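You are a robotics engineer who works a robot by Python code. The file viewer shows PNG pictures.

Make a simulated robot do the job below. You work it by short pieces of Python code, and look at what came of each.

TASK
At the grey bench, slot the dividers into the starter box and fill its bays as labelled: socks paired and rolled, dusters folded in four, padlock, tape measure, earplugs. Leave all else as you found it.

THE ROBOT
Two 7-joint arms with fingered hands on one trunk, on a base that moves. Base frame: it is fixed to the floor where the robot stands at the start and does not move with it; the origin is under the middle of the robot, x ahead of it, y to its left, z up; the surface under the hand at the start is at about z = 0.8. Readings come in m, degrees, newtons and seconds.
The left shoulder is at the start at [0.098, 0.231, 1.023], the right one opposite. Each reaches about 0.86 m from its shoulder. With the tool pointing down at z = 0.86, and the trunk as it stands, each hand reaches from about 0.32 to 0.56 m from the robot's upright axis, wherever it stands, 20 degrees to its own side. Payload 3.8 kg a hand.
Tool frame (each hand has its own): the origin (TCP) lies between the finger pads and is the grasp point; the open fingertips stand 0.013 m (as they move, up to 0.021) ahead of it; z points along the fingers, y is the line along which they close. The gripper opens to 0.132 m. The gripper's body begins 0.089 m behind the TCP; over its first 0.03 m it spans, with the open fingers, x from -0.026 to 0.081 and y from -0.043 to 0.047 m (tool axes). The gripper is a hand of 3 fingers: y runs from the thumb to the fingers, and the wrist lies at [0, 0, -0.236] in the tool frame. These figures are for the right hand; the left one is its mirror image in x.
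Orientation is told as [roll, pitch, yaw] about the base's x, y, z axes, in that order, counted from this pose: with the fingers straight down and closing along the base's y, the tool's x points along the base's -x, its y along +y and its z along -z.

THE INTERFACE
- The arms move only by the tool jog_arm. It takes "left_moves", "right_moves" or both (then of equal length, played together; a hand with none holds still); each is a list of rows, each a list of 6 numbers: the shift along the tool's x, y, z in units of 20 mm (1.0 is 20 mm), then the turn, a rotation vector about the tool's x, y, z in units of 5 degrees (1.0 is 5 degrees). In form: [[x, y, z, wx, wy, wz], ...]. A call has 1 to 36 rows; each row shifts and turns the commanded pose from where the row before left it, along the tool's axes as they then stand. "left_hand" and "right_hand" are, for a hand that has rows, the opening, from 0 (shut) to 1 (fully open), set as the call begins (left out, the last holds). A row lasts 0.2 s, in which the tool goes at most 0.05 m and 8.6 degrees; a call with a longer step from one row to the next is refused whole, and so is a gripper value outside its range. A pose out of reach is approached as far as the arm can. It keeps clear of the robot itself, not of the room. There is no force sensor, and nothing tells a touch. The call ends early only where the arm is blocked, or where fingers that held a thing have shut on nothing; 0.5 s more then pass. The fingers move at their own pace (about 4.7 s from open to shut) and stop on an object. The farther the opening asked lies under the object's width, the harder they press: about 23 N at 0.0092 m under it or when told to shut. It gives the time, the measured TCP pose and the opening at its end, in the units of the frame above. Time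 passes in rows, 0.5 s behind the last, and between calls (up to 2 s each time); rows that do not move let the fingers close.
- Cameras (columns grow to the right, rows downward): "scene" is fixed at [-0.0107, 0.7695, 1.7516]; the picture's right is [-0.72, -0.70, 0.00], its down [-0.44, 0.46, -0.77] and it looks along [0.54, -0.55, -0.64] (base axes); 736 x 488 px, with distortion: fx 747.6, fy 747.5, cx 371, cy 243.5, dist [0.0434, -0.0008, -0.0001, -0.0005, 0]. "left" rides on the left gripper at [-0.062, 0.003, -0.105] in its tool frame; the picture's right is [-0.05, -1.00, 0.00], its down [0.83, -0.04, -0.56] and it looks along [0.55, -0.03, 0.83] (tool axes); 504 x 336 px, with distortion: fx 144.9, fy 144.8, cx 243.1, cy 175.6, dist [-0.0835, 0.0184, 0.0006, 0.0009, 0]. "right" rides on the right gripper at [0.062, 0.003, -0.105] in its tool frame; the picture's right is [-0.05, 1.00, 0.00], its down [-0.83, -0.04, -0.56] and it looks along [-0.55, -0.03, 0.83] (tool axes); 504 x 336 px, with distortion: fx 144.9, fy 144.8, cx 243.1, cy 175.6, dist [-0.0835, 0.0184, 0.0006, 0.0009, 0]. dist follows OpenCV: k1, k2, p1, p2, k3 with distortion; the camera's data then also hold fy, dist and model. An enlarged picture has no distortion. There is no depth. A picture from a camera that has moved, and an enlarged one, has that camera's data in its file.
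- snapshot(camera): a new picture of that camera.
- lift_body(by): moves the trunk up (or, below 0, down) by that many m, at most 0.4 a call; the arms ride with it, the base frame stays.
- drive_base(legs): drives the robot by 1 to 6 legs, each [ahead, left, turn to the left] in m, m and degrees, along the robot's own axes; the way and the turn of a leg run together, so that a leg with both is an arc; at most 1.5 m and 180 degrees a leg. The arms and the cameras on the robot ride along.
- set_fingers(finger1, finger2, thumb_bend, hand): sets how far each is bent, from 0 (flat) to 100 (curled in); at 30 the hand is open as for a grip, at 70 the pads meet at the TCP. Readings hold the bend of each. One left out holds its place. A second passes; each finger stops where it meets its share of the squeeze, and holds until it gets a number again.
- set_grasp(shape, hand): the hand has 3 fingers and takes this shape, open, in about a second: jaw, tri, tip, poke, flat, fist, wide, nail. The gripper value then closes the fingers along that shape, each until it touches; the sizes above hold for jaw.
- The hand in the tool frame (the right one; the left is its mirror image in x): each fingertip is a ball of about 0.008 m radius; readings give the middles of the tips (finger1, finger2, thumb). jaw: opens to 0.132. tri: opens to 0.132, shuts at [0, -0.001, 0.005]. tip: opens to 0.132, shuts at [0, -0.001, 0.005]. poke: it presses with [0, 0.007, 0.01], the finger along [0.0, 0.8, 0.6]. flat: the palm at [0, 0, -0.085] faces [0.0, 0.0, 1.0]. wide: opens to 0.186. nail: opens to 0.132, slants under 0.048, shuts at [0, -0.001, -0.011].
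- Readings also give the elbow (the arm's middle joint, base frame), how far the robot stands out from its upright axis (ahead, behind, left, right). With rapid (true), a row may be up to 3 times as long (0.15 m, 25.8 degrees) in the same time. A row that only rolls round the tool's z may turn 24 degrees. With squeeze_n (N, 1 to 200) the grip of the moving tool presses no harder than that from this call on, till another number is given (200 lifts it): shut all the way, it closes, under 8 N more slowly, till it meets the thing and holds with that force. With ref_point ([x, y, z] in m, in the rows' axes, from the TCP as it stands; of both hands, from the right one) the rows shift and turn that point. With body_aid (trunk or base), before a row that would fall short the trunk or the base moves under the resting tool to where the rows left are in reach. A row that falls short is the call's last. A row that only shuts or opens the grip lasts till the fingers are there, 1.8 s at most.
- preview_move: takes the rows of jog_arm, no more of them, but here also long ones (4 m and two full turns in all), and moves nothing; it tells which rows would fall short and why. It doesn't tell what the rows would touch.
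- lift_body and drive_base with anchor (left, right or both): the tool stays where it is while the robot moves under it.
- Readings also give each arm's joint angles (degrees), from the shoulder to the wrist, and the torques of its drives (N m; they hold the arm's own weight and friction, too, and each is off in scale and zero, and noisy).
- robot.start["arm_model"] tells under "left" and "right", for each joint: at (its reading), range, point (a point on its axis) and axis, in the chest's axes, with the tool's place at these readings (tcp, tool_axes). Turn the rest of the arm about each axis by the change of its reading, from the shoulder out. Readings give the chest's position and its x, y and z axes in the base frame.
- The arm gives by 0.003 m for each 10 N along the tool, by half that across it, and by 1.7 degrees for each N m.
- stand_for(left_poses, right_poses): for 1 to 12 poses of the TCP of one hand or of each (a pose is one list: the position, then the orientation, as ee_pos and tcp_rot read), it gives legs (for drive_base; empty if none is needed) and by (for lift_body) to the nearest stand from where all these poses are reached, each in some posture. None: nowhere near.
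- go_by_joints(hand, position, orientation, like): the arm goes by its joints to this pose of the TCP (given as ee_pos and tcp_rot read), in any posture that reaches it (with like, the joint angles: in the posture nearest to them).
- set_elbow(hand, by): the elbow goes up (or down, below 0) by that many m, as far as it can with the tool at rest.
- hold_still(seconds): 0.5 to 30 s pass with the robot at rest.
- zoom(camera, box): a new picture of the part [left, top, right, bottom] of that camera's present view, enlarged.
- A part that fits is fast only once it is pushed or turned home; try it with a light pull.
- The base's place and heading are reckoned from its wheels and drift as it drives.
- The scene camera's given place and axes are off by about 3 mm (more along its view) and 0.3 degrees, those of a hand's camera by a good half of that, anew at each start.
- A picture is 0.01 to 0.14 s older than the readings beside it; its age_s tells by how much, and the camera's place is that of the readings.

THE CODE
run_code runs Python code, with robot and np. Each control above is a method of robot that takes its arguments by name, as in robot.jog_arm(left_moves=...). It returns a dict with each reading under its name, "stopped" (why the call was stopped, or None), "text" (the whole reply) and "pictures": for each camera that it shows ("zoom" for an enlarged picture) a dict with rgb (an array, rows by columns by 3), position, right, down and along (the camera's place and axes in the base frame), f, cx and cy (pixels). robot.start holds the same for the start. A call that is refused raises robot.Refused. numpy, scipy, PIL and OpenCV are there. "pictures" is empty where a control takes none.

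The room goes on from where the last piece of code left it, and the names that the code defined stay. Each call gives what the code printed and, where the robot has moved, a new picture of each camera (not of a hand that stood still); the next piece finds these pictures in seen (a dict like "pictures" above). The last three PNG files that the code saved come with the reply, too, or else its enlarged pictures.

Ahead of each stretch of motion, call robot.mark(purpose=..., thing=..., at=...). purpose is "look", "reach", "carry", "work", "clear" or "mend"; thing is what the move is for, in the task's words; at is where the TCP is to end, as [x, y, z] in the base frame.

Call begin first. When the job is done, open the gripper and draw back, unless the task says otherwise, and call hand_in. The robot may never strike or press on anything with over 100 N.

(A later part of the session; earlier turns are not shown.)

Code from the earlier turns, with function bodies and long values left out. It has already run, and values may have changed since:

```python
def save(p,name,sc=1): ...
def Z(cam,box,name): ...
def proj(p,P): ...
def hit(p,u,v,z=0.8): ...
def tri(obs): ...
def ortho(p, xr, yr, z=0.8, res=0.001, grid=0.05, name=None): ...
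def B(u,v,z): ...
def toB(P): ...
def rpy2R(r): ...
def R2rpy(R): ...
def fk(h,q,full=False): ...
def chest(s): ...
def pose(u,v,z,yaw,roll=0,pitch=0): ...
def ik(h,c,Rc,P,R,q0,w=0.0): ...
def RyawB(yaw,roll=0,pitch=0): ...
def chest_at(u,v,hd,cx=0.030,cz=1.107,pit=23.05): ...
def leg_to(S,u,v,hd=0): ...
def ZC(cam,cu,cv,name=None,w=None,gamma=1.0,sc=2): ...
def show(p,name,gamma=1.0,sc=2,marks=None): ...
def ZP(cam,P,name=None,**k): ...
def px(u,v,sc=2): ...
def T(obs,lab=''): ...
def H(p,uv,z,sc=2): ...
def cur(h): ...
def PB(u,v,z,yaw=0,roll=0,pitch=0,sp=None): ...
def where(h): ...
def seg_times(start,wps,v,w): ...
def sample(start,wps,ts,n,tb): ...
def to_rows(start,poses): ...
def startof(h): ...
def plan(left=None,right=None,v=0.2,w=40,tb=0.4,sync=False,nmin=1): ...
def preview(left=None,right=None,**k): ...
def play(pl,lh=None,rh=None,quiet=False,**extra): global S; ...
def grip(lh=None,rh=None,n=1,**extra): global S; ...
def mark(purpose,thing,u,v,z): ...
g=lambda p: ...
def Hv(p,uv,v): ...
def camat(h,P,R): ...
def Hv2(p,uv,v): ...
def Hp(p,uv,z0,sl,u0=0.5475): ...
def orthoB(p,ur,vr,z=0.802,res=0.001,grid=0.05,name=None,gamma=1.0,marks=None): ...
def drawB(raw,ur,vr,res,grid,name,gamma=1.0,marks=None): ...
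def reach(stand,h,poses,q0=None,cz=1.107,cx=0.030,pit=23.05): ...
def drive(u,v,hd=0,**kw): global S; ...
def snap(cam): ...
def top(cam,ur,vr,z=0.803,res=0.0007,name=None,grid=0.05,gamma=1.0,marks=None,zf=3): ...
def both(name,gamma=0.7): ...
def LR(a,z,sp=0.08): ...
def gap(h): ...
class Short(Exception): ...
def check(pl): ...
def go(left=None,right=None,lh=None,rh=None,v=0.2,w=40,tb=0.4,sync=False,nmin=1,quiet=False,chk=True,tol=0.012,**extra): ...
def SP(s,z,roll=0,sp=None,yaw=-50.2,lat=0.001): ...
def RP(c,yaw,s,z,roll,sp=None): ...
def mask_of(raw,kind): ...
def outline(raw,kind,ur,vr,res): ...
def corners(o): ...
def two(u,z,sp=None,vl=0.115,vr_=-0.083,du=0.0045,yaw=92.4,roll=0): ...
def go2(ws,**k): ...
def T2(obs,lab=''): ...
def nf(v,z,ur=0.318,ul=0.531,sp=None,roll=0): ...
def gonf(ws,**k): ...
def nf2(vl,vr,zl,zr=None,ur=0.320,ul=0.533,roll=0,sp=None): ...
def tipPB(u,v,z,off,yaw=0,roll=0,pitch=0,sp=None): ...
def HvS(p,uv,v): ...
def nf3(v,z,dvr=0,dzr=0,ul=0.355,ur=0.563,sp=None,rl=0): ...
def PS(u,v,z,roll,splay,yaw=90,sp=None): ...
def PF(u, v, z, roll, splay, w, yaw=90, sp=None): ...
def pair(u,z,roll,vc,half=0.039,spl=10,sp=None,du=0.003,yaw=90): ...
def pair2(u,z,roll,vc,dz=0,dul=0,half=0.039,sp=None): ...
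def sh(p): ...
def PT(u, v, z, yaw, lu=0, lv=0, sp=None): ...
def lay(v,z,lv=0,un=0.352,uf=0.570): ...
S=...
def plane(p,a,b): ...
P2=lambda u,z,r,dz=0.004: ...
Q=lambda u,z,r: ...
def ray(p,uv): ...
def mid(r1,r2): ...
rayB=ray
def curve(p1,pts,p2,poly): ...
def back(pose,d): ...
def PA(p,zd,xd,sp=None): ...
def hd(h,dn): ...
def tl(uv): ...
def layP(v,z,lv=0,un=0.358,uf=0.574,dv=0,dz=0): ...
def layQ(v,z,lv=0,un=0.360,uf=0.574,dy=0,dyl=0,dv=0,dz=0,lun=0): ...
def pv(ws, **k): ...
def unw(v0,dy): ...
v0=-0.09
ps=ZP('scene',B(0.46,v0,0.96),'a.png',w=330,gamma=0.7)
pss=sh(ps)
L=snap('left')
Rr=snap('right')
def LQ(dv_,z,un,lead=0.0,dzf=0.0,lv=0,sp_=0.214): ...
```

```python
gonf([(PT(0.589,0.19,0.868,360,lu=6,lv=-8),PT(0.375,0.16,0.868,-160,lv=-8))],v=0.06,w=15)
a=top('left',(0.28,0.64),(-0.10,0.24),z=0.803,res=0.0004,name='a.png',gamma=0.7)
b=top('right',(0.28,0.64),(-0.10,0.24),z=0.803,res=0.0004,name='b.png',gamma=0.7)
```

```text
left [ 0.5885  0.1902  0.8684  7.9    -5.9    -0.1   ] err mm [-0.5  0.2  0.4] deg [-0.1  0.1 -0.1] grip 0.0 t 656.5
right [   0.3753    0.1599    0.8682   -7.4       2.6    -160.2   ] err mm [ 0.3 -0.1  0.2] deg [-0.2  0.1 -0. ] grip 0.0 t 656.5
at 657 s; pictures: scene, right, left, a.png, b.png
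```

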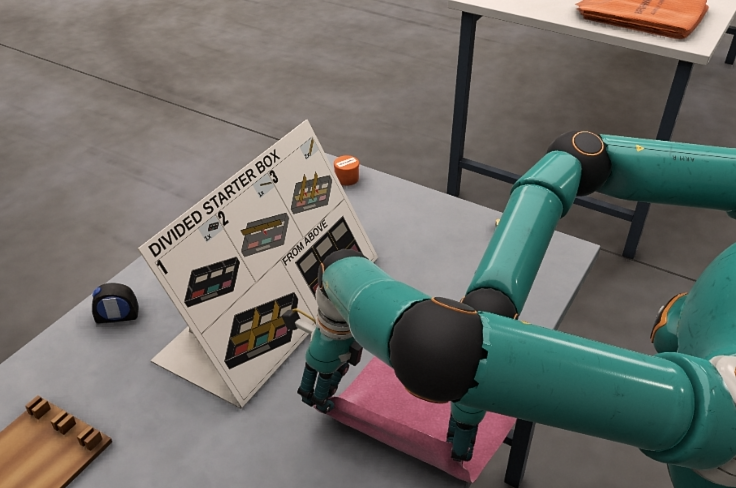

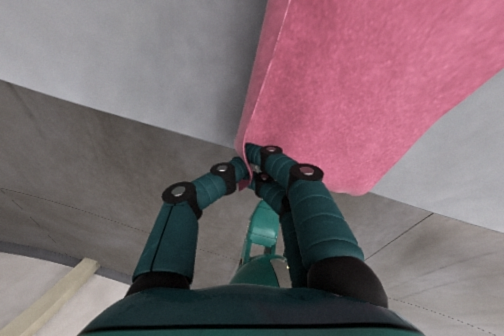

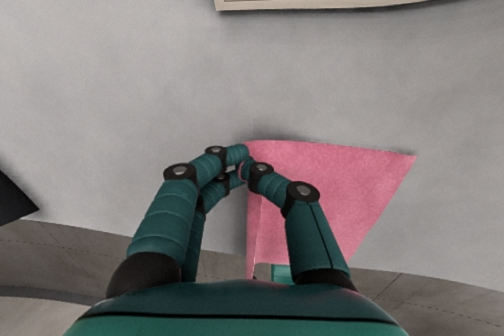

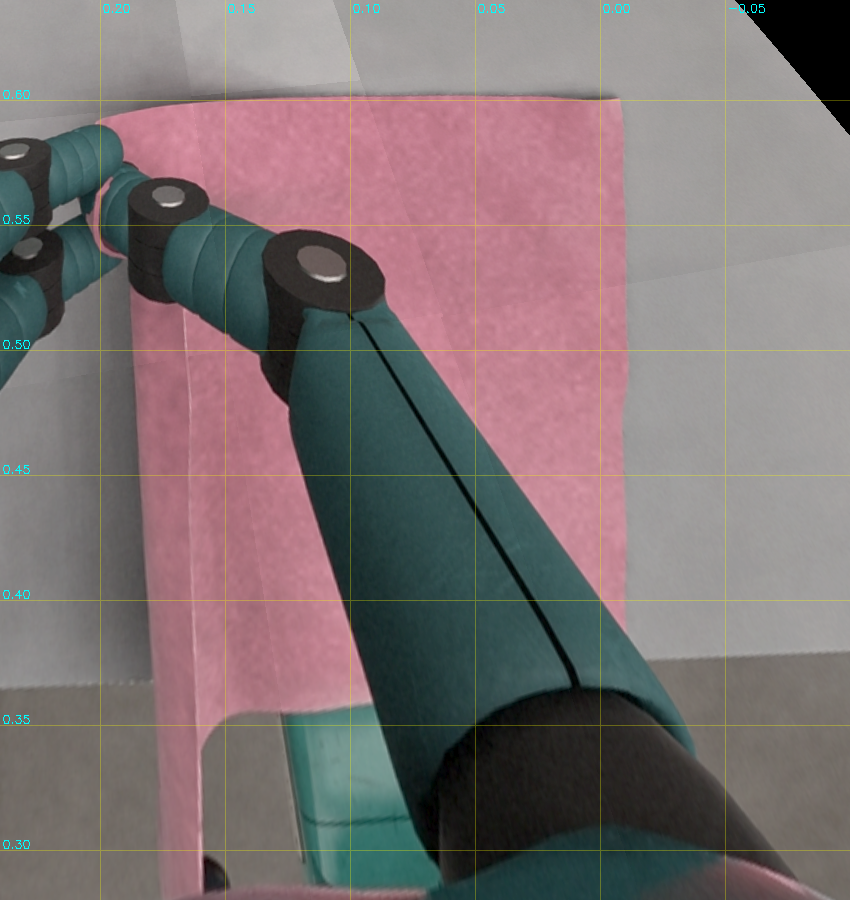

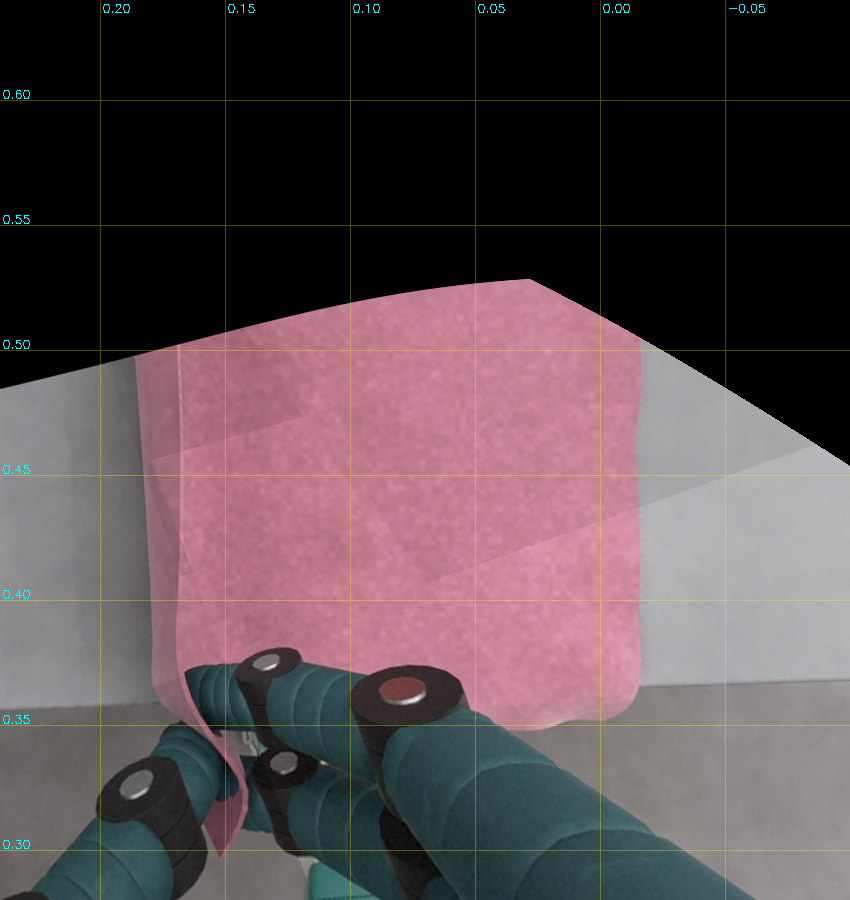

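```python
e=-0.011
def LF(v,z,lv,un=0.363,uf=0.585,lead=0): return PT(uf,v+lead,z,360,lu=7,lv=lv),PT(un,v,z,-160,lv=lv)
mark('work','pink duster',0.475,e+0.022,0.825)
gonf([LF(e+0.135,0.882,-12,0.368,0.586,0.015),LF(e+0.08,0.877,-18,0.364,0.585,0.004),LF(e+0.05,0.852,-24),LF(e+0.023,0.826,-28,lead=-0.002)],v=0.1,w=20)
zl=ZP('left',B(0.585,0.02,0.81),'a.png',w=168,gamma=0.7)
zr=ZP('right',B(0.36,0.02,0.81),'b.png',w=200,gamma=0.7)
zs=ZP('scene',B(0.47,0.06,0.81),'c.png',w=230,gamma=0.7)
```

```text
left [ 0.5836  0.009   0.8265 27.9    -6.7     0.2   ] err mm [-1.4 -1.   0.5] deg [-0.1  0.3  0.2] grip 0.0 t 659.8
right [   0.3645    0.0114    0.8271  -26.9       9.3    -162.4   ] err mm [ 1.5 -0.6  1.1] deg [ 0.3  0.  -0.2] grip 0.0 t 659.8
at 660 s; pictures: scene, right, left, a.png, b.png, c.png
```

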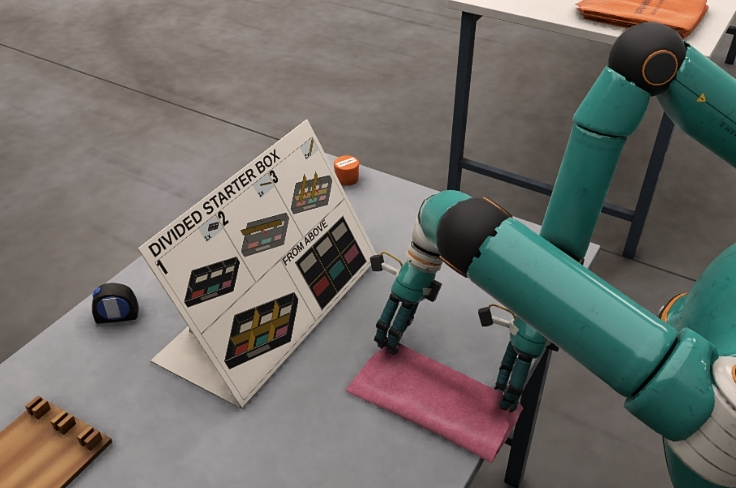

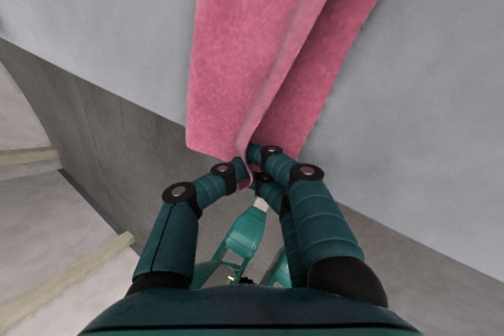

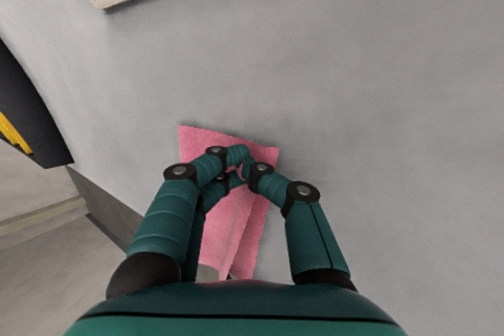

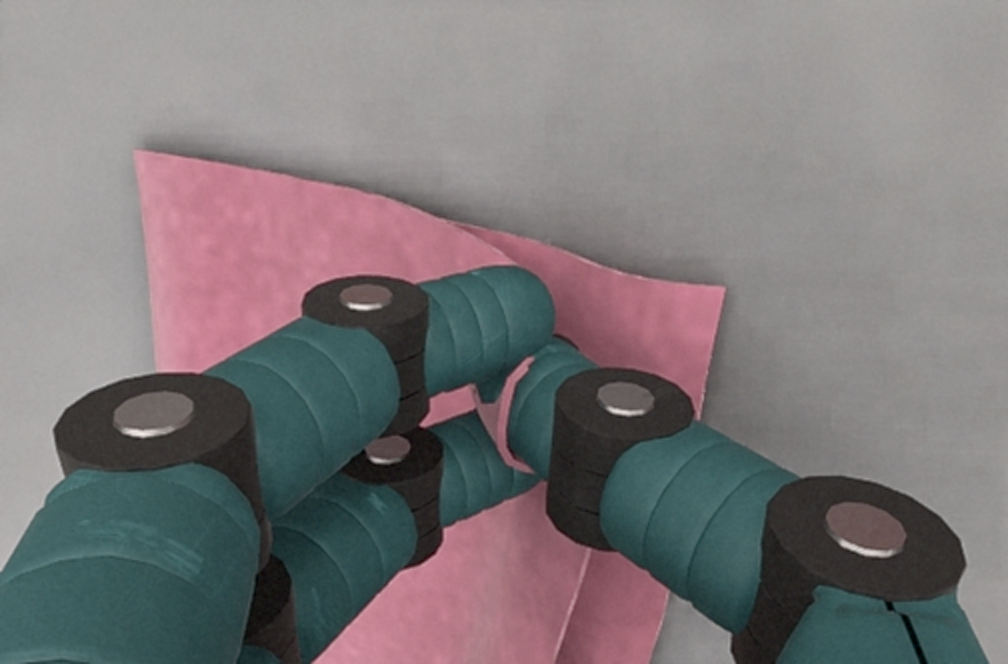

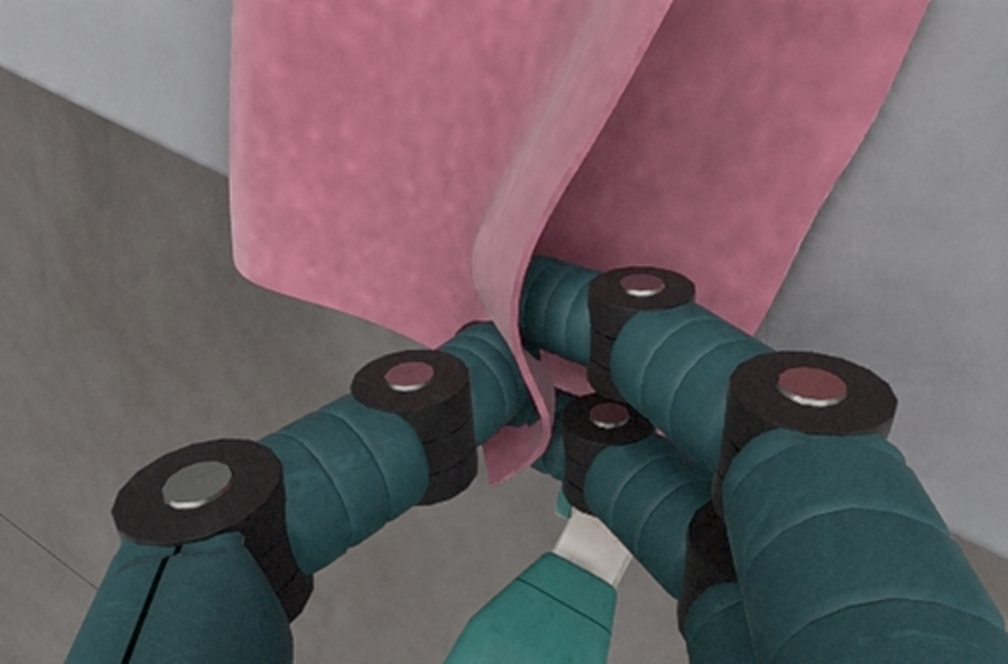

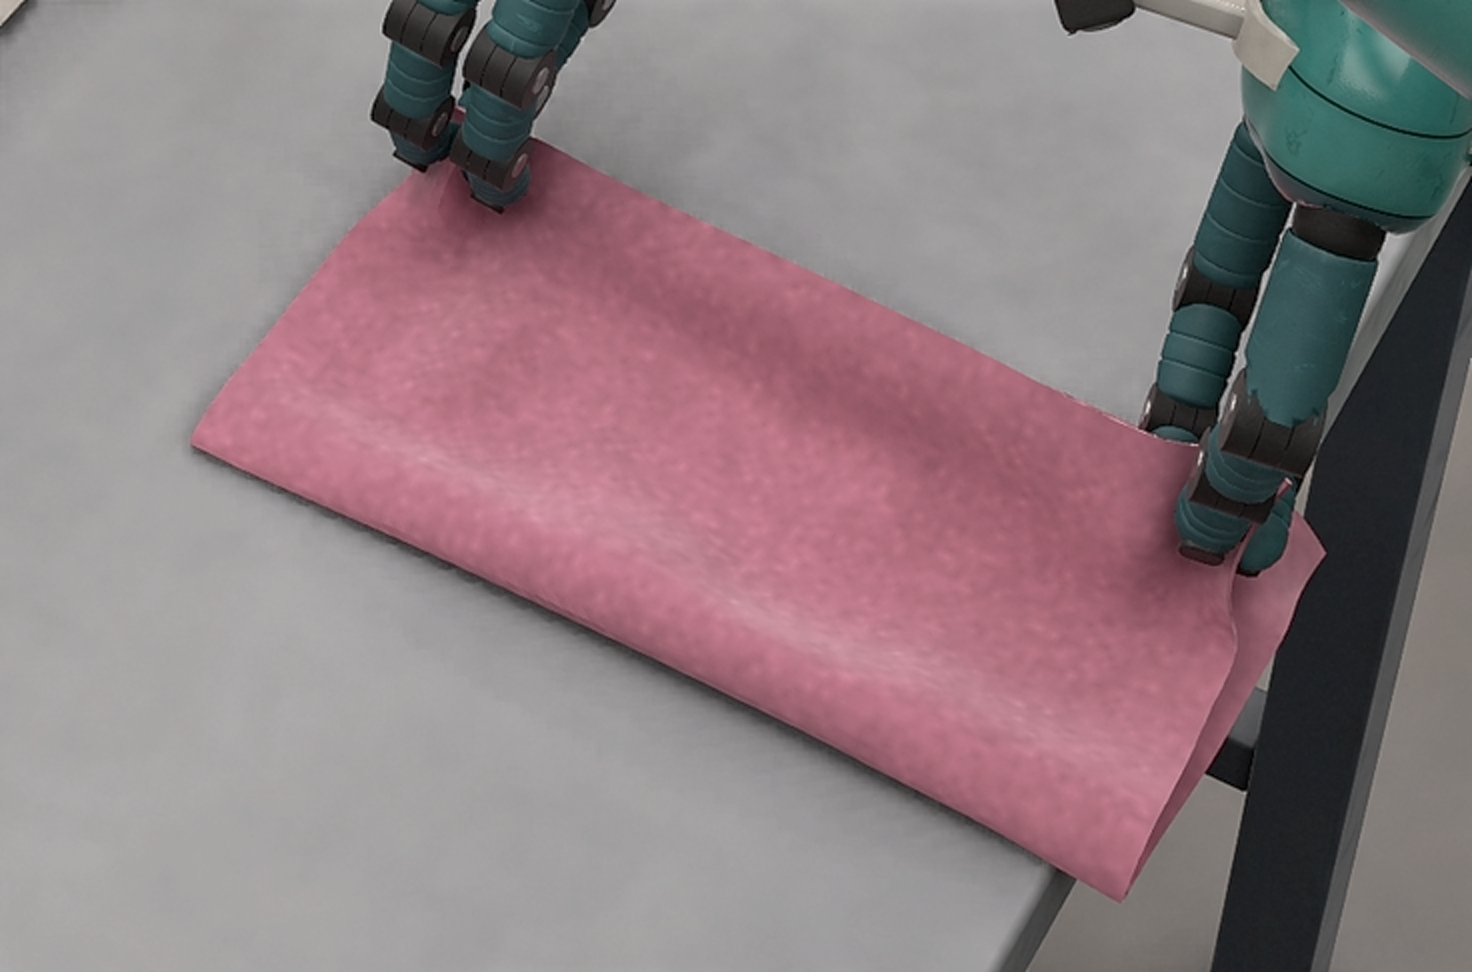

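```python
zs_=sh(zs)
print('far crease',mid(rayB(zs_,(192,440)),rayB(zl,(135,151))),H(zl,(135,151),0.806),'far low',H(zl,(725,288),0.802))
print('near crease',mid(rayB(zs_,(1120,900)),rayB(zr,(242,278))),'near low',H(zs_,(1326,552),0.795),H(zr,(800,250),0.802))
print('top side edge',H(zs_,(1237,640),0.812),H(zs_,(1180,790),0.808),'bench',H(zs_,(1040,890),0.8))
```

```text
far crease (array([0.6009, 0.121 , 0.7991]), np.float64(0.004739234488520797)) [0.6007 0.1112 0.806 ] far low [ 0.6003 -0.0117  0.802 ]
near crease (array([0.3395, 0.1115, 0.7917]), np.float64(0.023292159723297484)) near low [0.3466 0.0023 0.795 ] [ 0.3972 -0.0218  0.802 ]
top side edge [0.3514 0.0513 0.812 ] [0.3465 0.0947 0.808 ] bench [0.3646 0.1309 0.8   ]
at 660 s; pictures: none, as the robot has not moved
```

```python
gonf([LF(e+0.021,0.825,-28,un=0.358,uf=0.579,lead=0.0)],v=0.04)
mark('clear','pink duster',0.46,0.05,0.95)
grip(lh=0.15,rh=0.15)
Lw=[PT(0.579,e+0.003,0.842,360,lu=7,lv=-28),PT(0.575,e-0.022,0.885,355,lu=7,lv=-24),PT(0.55,0.04,0.96,285,lu=10,lv=-3),PT(0.50,0.08,0.97,195,lu=15,lv=3),PS(0.46,0.05,0.95,-28,8)]
Rw=[PT(0.358,e+0.003,0.842,-160,lv=-28),PT(0.358,e-0.022,0.885,-155,lv=-24),PT(0.38,-0.17,0.95,-90,lu=5,lv=-12),PT(0.42,-0.21,0.96,0,lu=15,lv=-8),PS(0.44,-0.18,0.95,-28,-8)]
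go(left=Lw,right=Rw,sync=True,v=0.15,w=41)
print(S['left_joint angles'],S['right_joint angles'])
a=top('scene',(0.28,0.64),(-0.10,0.18),z=0.805,res=0.0004,name='a.png',gamma=0.7)
zs=ZP('scene',B(0.47,0.06,0.81),'c.png',w=230,gamma=0.7)
```

```text
left [ 0.5779  0.0093  0.8258 27.9    -6.8     0.1   ] err mm [-1.1 -0.7  0.8] deg [-0.1  0.2  0.1] grip 0.0 t 660.9
right [   0.3593    0.01      0.826   -26.8       9.3    -162.3   ] err mm [ 1.3 -0.   1. ] deg [ 0.3  0.  -0.1] grip 0.0 t 660.9
left [ 0.5784  0.0099  0.8257 27.9    -6.9     0.2   ] grip 0.0208 [64.0, 64.0, 64.0] None
right [   0.3577    0.01      0.8254  -26.8       9.3    -162.1   ] grip 0.0205 [64.0, 64.0, 64.0] None
left [  0.4634   0.0522   0.9523 -26.6      9.5     93.8   ] err mm [ 0.4 -0.1  0.8] deg [ 0.2  0.2 -0.2] grip 0.02 t 669.7
right [  0.4378  -0.1818   0.9506 -26.6     -9.4     87.3   ] err mm [-0.6  0.5 -0.2] deg [-0.2 -0.1  0.1] grip 0.0203 t 669.7
left [  0.4599   0.0499   0.95   -27.9      7.3     86.3   ] err mm [-0.1 -0.1  0. ] deg [-0.2  0.3  0. ] grip 0.02 t 670.6
right [  0.4398  -0.1801   0.9501 -28.3     -6.9     93.7   ] err mm [-0.2 -0.1  0.1] deg [-0.2 -0.1 -0.1] grip 0.0203 t 670.6
[136.3, 77.4, -105.0, 141.8, 72.7, -61.1, -83.1] [148.3, 64.5, -114.3, 142.8, 71.8, -57.0, -67.7]
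at 671 s; pictures: scene, right, left, a.png, c.png
```

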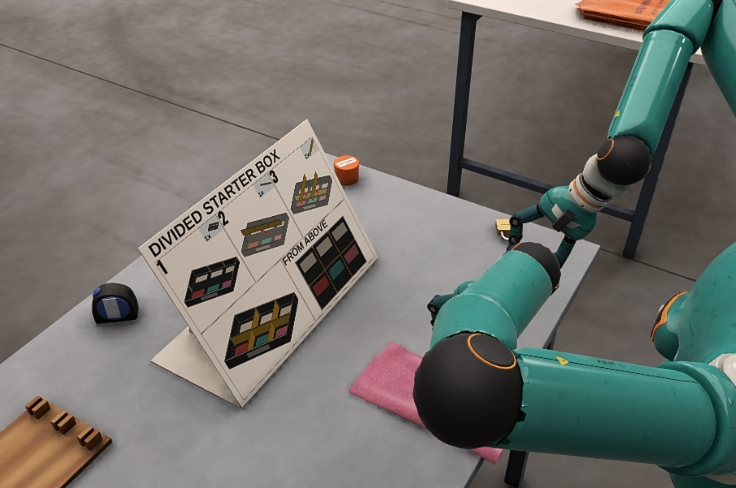

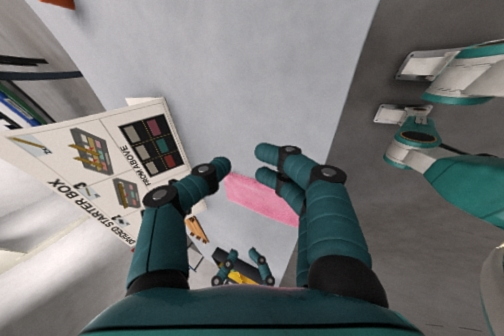

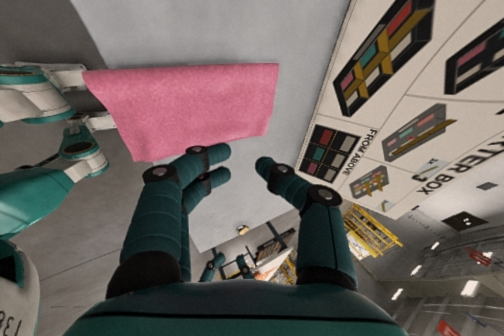

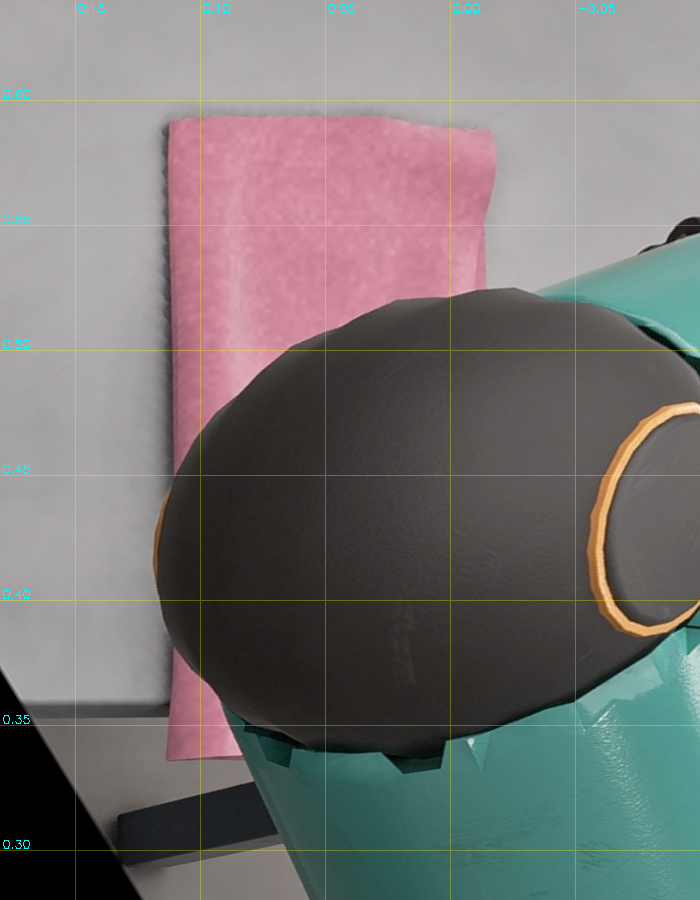

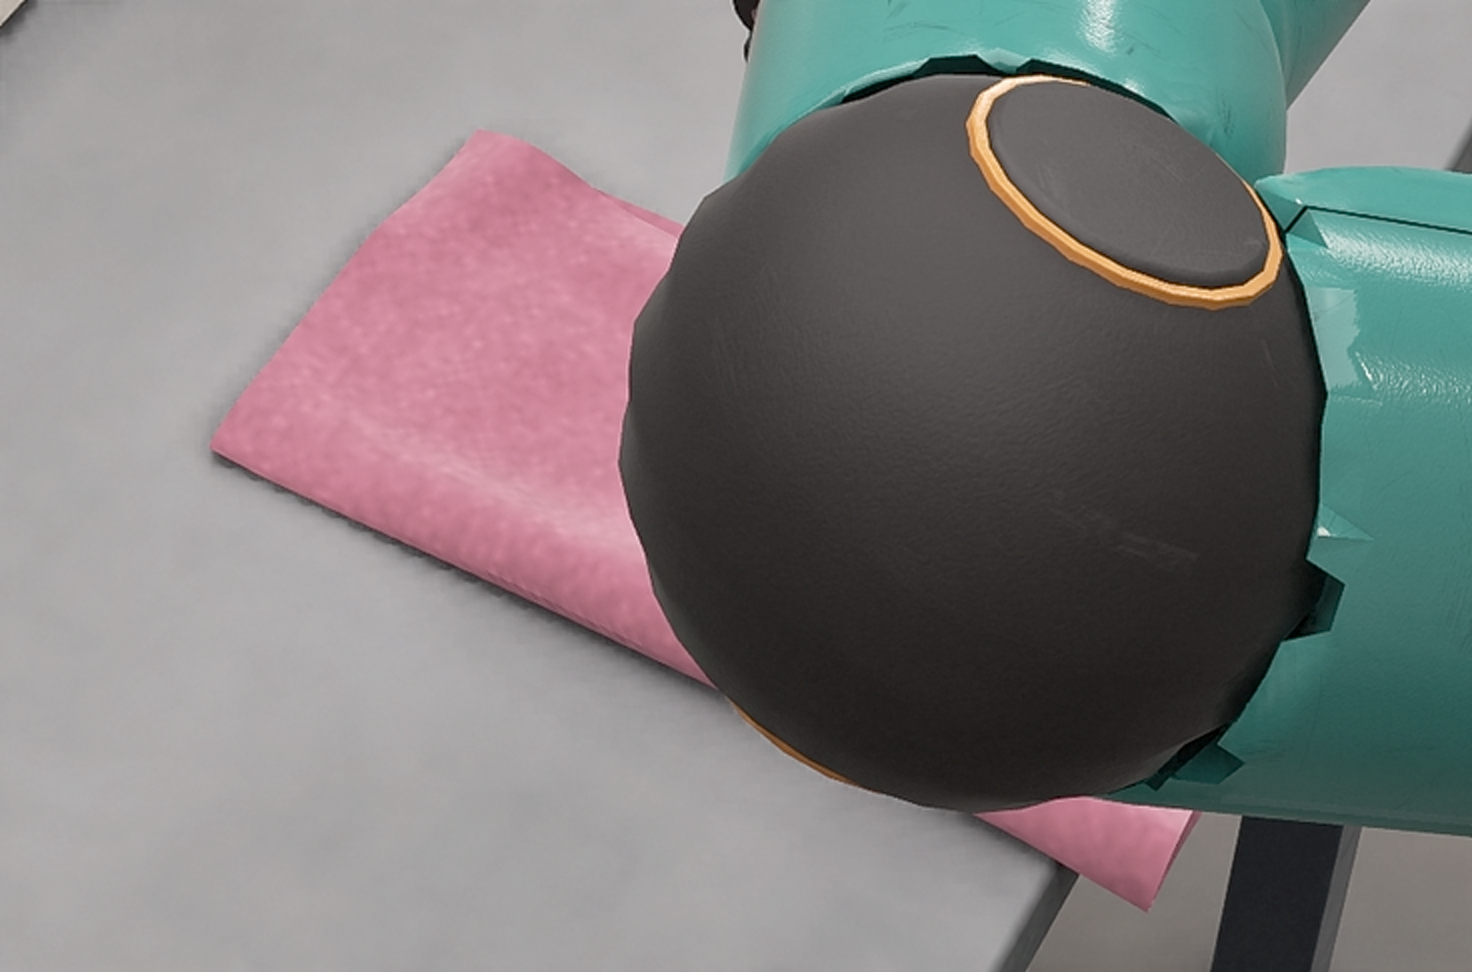

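```python
a=top('left',(0.28,0.64),(-0.10,0.18),z=0.803,res=0.0004,name='a.png',gamma=0.7)
mark('reach','pink duster',0.345,0.047,0.82)
drive(-0.135,0.047)
print(where('left'),where('right'))
b=top('left',(0.28,0.64),(-0.10,0.18),z=0.803,res=0.0004,name='b.png',gamma=0.7)
c=top('right',(0.28,0.64),(-0.10,0.18),z=0.803,res=0.0004,name='c.png',gamma=0.7)
```

```text
base [-0.1344  0.0457] 0.1 None t 672.8
[  0.2989   0.1837   0.9502 -28.       7.3     86.2   ] [  0.2777  -0.0461   0.9503 -28.3     -7.      93.5   ]
at 673 s; pictures: scene, right, left, a.png, b.png, c.png
```

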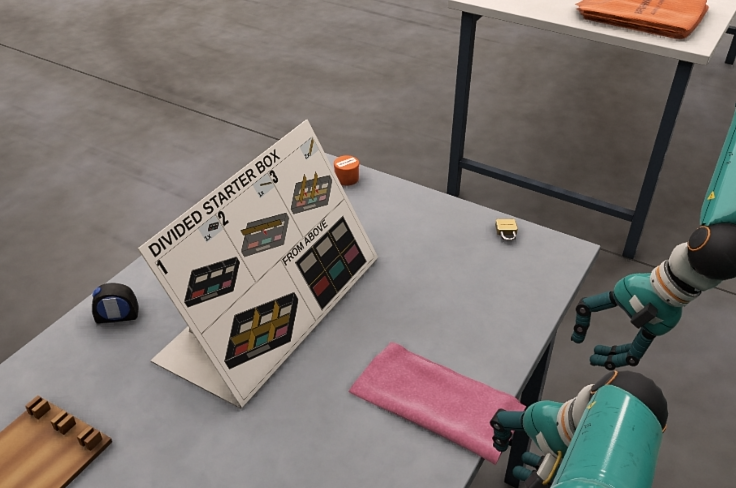

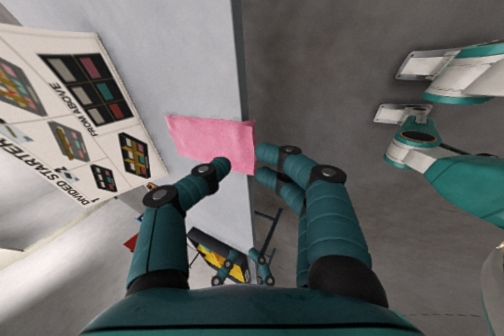

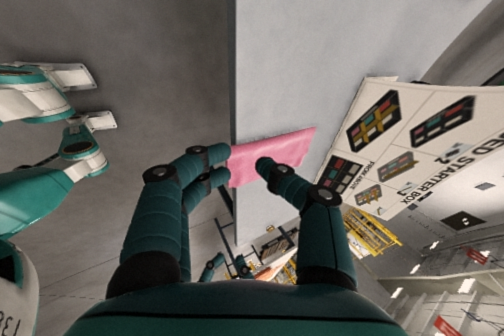

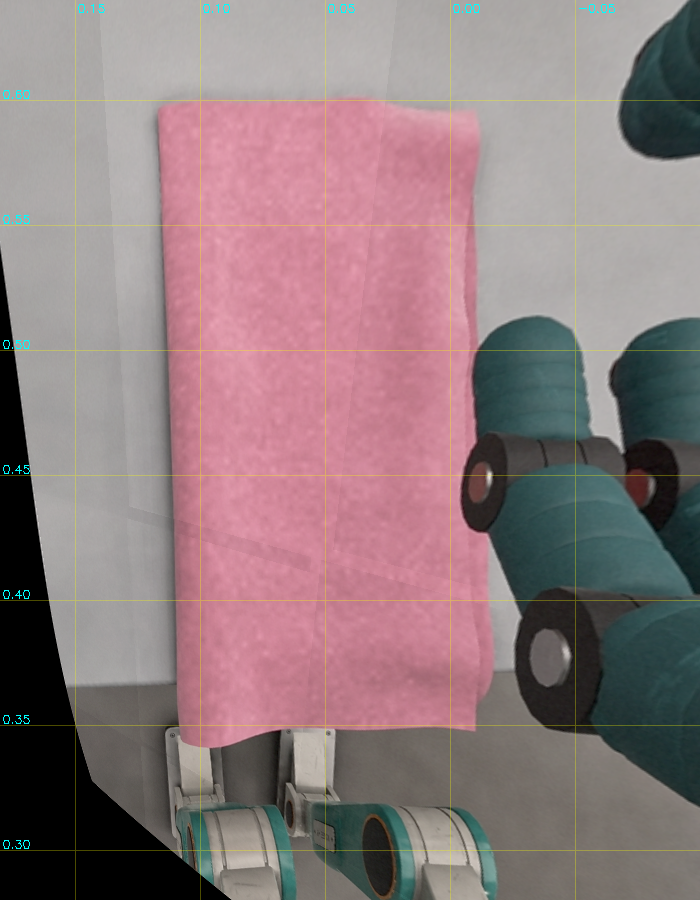

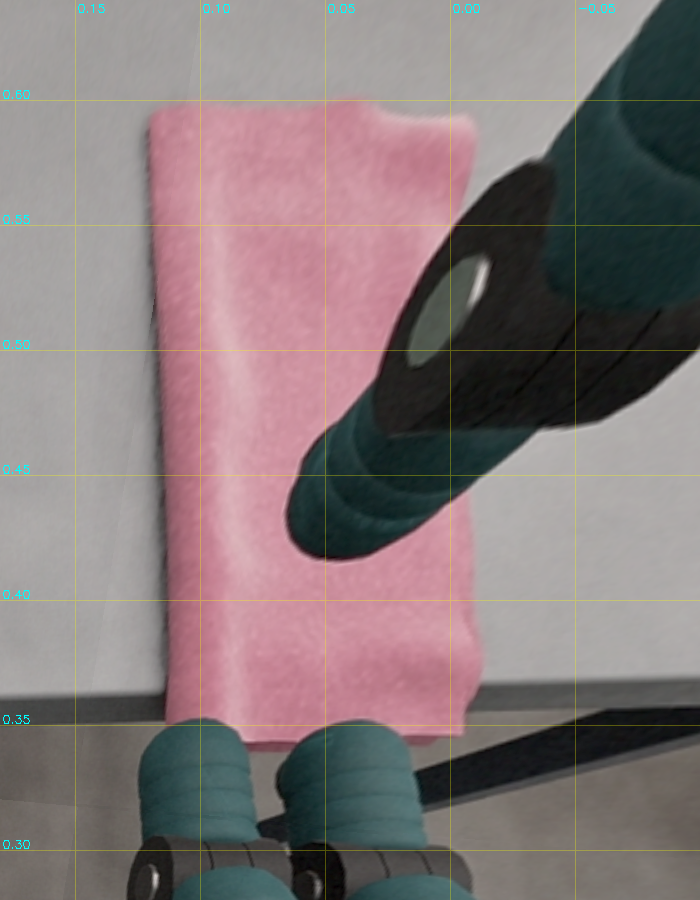

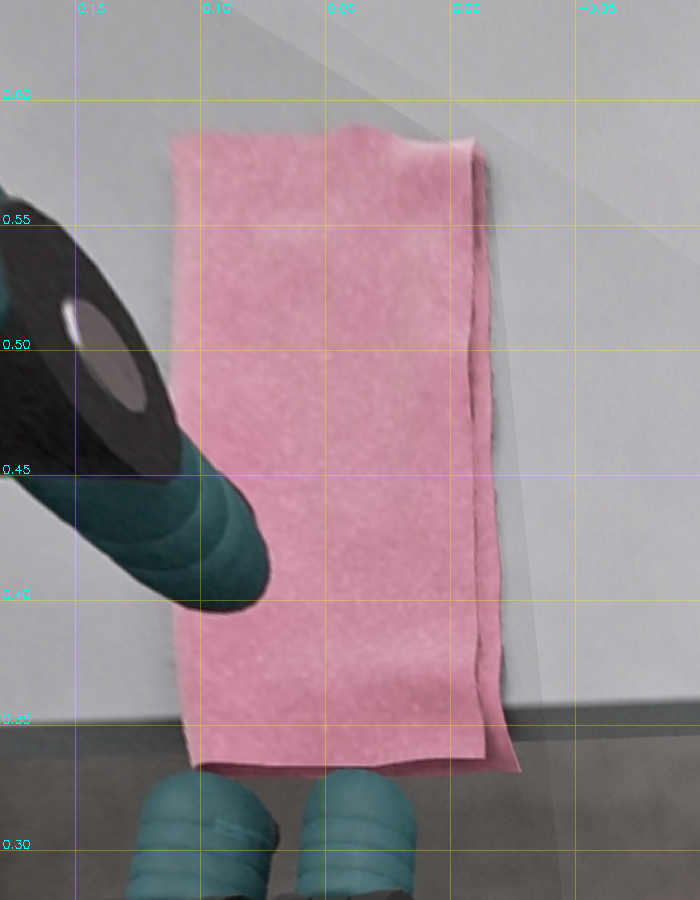

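```python
vc=0.048
go(left=[PF(0.275,vc+0.05,0.83,-40,8,0.068),PF(0.305,vc+0.041,0.76,-55,10,0.068)],right=[PF(0.27,vc-0.055,0.83,-40,-8,0.068),PF(0.305,vc-0.041,0.76,-55,-10,0.068)],lh=0.515,rh=0.515,sync=True,v=0.13,w=25)
zl=ZP('left',B(0.35,vc+0.02,0.79),'a.png',w=200,gamma=0.7)
zr=ZP('right',B(0.35,vc-0.02,0.79),'b.png',w=200,gamma=0.7)
```

```text
left [  0.3247   0.0897   0.7974 -55.3      5.7     81.9   ] err mm [-0.4 -0.2  0.2] deg [0.  0.1 0.1] grip 0.0678 t 675.2
right [  0.3247   0.0061   0.7974 -55.3     -5.6     98.2   ] err mm [-0.4 -0.1  0.2] deg [-0.1  0.1 -0. ] grip 0.0672 t 675.2
at 675 s; pictures: scene, right, left, a.png, b.png
```

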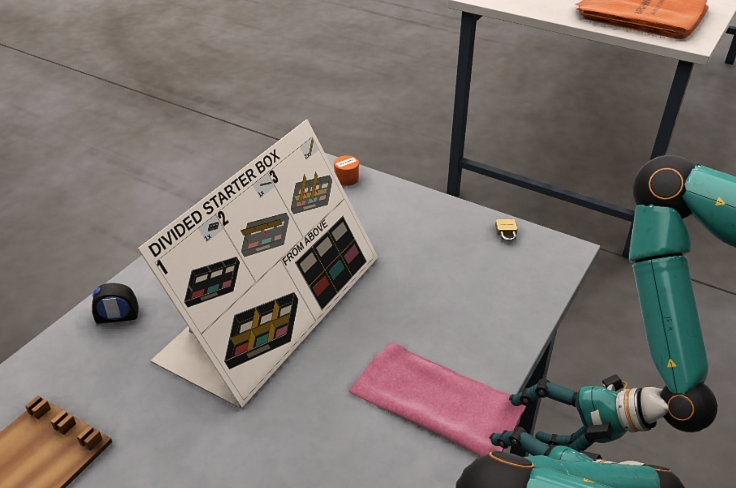

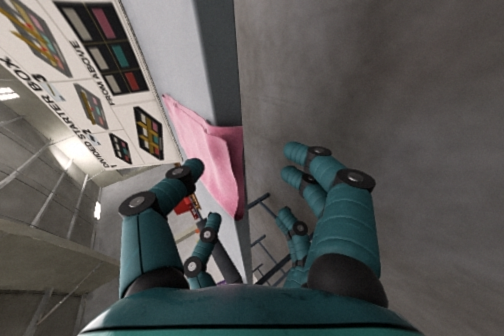

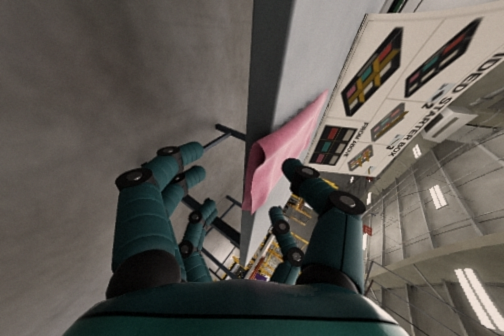

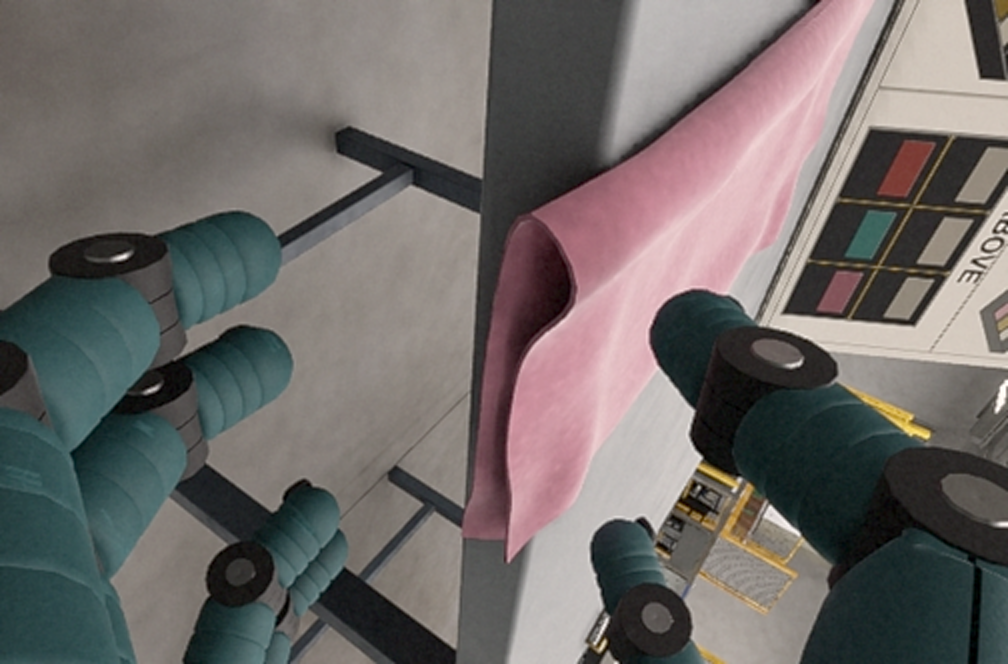

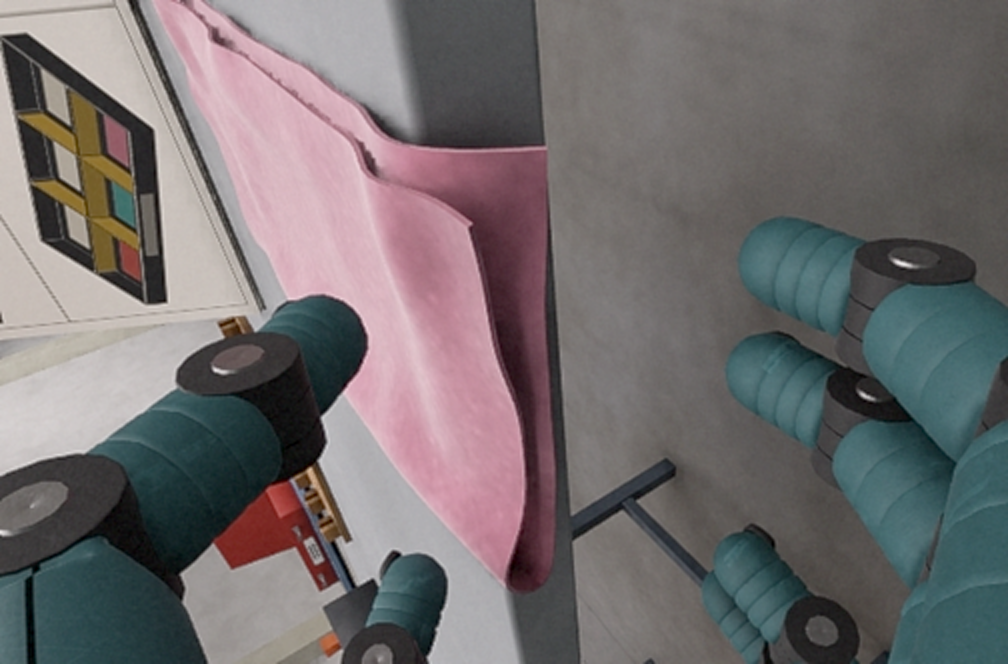

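```python
print('crease',mid(rayB(zl,(525,214)),rayB(zr,(525,592))))
print('low open',mid(rayB(zl,(463,537)),rayB(zr,(547,148))))
print('top open',mid(rayB(zl,(507,561)),rayB(zr,(471,224))))
print('edge top',H(zl,(615,100),0.798),H(zl,(515,620),0.798),H(zr,(412,100),0.798),H(zr,(520,640),0.798))
print('edge bot',H(zl,(486,100),0.772),H(zl,(458,620),0.772),H(zr,(541,100),0.772),H(zr,(577,620),0.772))
```

```text
crease (array([0.3367, 0.1105, 0.801 ]), np.float64(0.002965365222805204))
low open (array([ 0.3475, -0.0159,  0.7823]), np.float64(0.0053149814848827285))
top open (array([ 0.3451, -0.008 ,  0.8005]), np.float64(0.0038195795552151963))
edge top [0.3686 0.1194 0.798 ] [ 0.3718 -0.091   0.798 ] [ 0.3622 -0.025   0.798 ] [0.3563 0.1791 0.798 ]
edge bot [0.3643 0.1136 0.772 ] [ 0.3703 -0.12    0.772 ] [ 0.3591 -0.0189  0.772 ] [0.3548 0.1919 0.772 ]
at 675 s; pictures: none, as the robot has not moved
```

```python
vl,vr=vc+0.041,vc-0.039
go(left=[PF(0.349,vl,0.760,-55,10,0.068)],right=[PF(0.350,vr,0.760,-55,-10,0.068)],sync=True,v=0.07)
go(left=[PF(0.347,vl,0.778,-55,10,0.06),PF(0.346,vl,0.801,-52,10,0.04)],right=[PF(0.348,vr,0.778,-55,-10,0.06),PF(0.347,vr,0.801,-52,-10,0.04)],sync=True,v=0.04,lh=0.303,rh=0.303)
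zl=ZP('left',B(0.35,vl-0.01,0.805),'a.png',w=168,gamma=0.7)
zr=ZP('right',B(0.35,vr+0.01,0.805),'b.png',w=168,gamma=0.7)
```

```text
left [  0.3687   0.0903   0.797  -55.1      5.7     81.9   ] err mm [-0.4  0.4 -0.2] deg [0.1 0.3 0.1] grip 0.0678 t 676.9
right [  0.3706   0.008    0.797  -55.3     -5.6     98.2   ] err mm [ 0.6 -0.1 -0.2] deg [-0.1  0.1 -0. ] grip 0.0672 t 676.9
left [  0.3596   0.0904   0.8253 -52.4      6.1     82.2   ] err mm [ 0.2  0.5 -0.8] deg [0.  0.  0.1] grip 0.0402 t 678.6
right [  0.3608   0.0083   0.8256 -52.3     -6.1     98.    ] err mm [ 0.5  0.1 -0.5] deg [-0.1  0.1  0.1] grip 0.0389 t 678.6
at 679 s; pictures: scene, right, left, a.png, b.png
```

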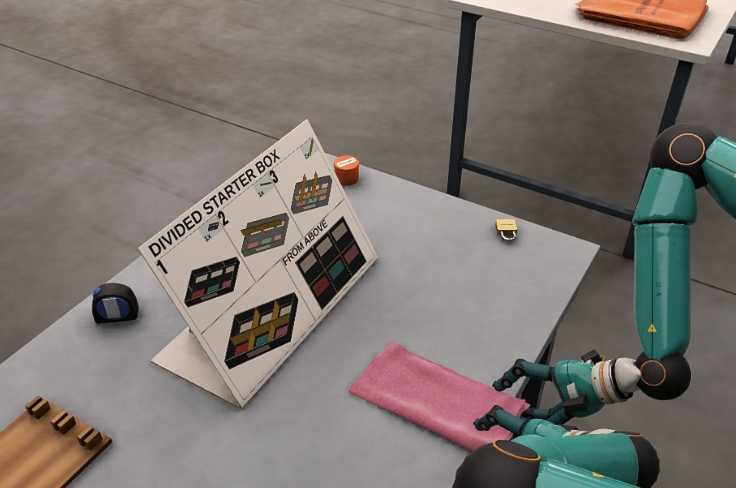

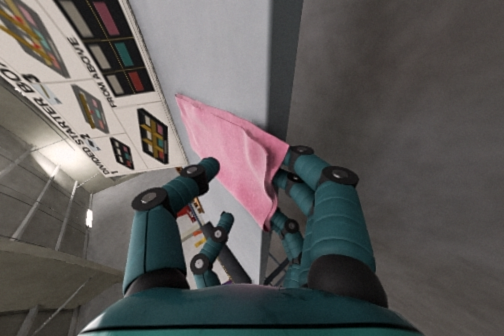

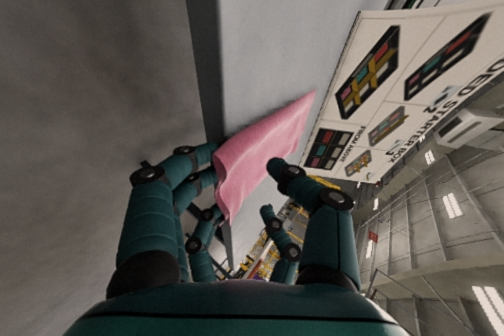

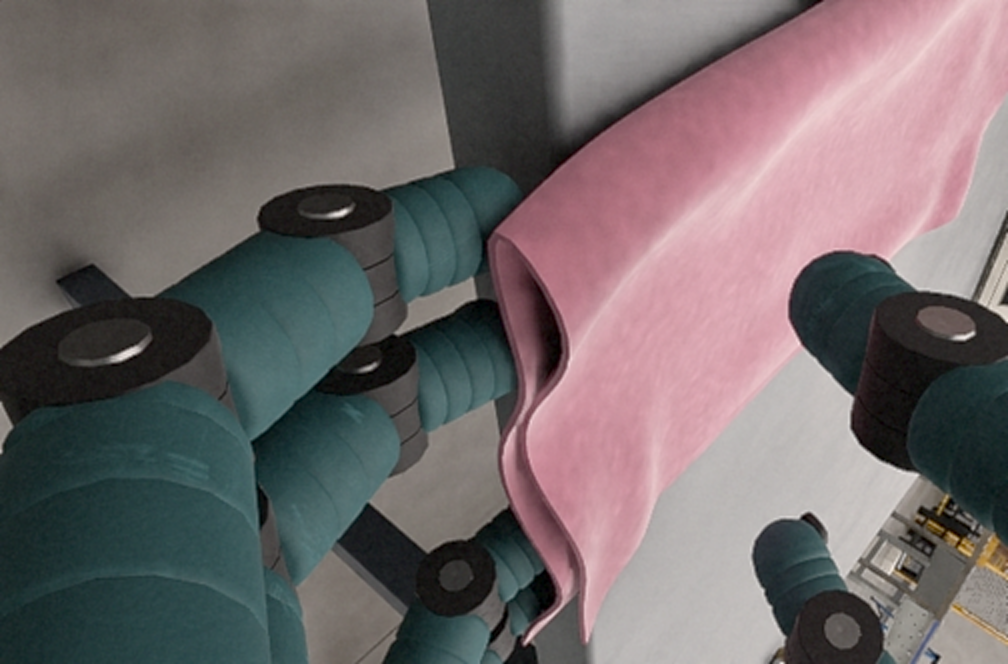

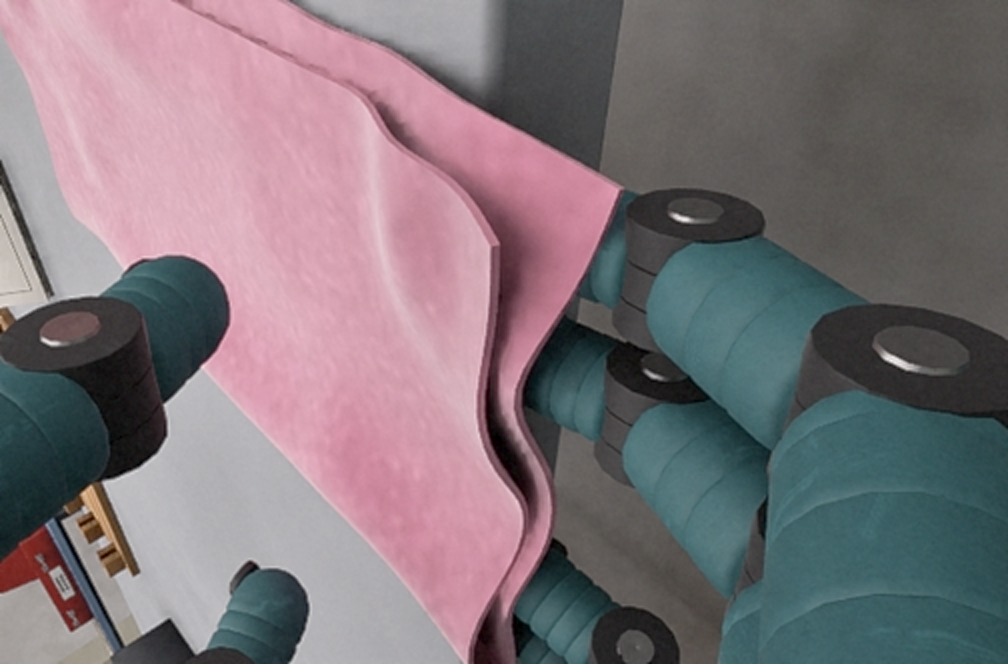

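```python
print('top open',mid(rayB(zl,(586,644)),rayB(zr,(495,246)))[0],'low',mid(rayB(zl,(527,643)),rayB(zr,(620,190)))[0])
go(left=[PS(0.353,vl,0.820,-50,10)],right=[PS(0.358,vr,0.820,-50,-10)],sync=True,lh=0,rh=0,v=0.012,nmin=10)
print(gap('left'),gap('right'))
zl=ZP('left',B(0.352,vl,0.82),'a.png',w=140,gamma=0.7)
zr=ZP('right',B(0.355,vr,0.82),'b.png',w=140,gamma=0.7)
```

```text
top open [ 0.3463 -0.0063  0.8165] low [ 0.3389 -0.0129  0.8034]
left [  0.3531   0.0889   0.8196 -50.5      6.5     82.4   ] err mm [ 0.1 -0.1 -0.4] deg [-0.1 -0.1  0.1] grip 0.0 t 681.1
right [  0.3586   0.0093   0.8196 -50.6     -6.3     97.8   ] err mm [ 0.6  0.3 -0.4] deg [-0.1 -0.2  0.1] grip 0.0 t 681.1
[0.0118 0.0108] [0.0151 0.0165]
at 681 s; pictures: scene, right, left, a.png, b.png
```

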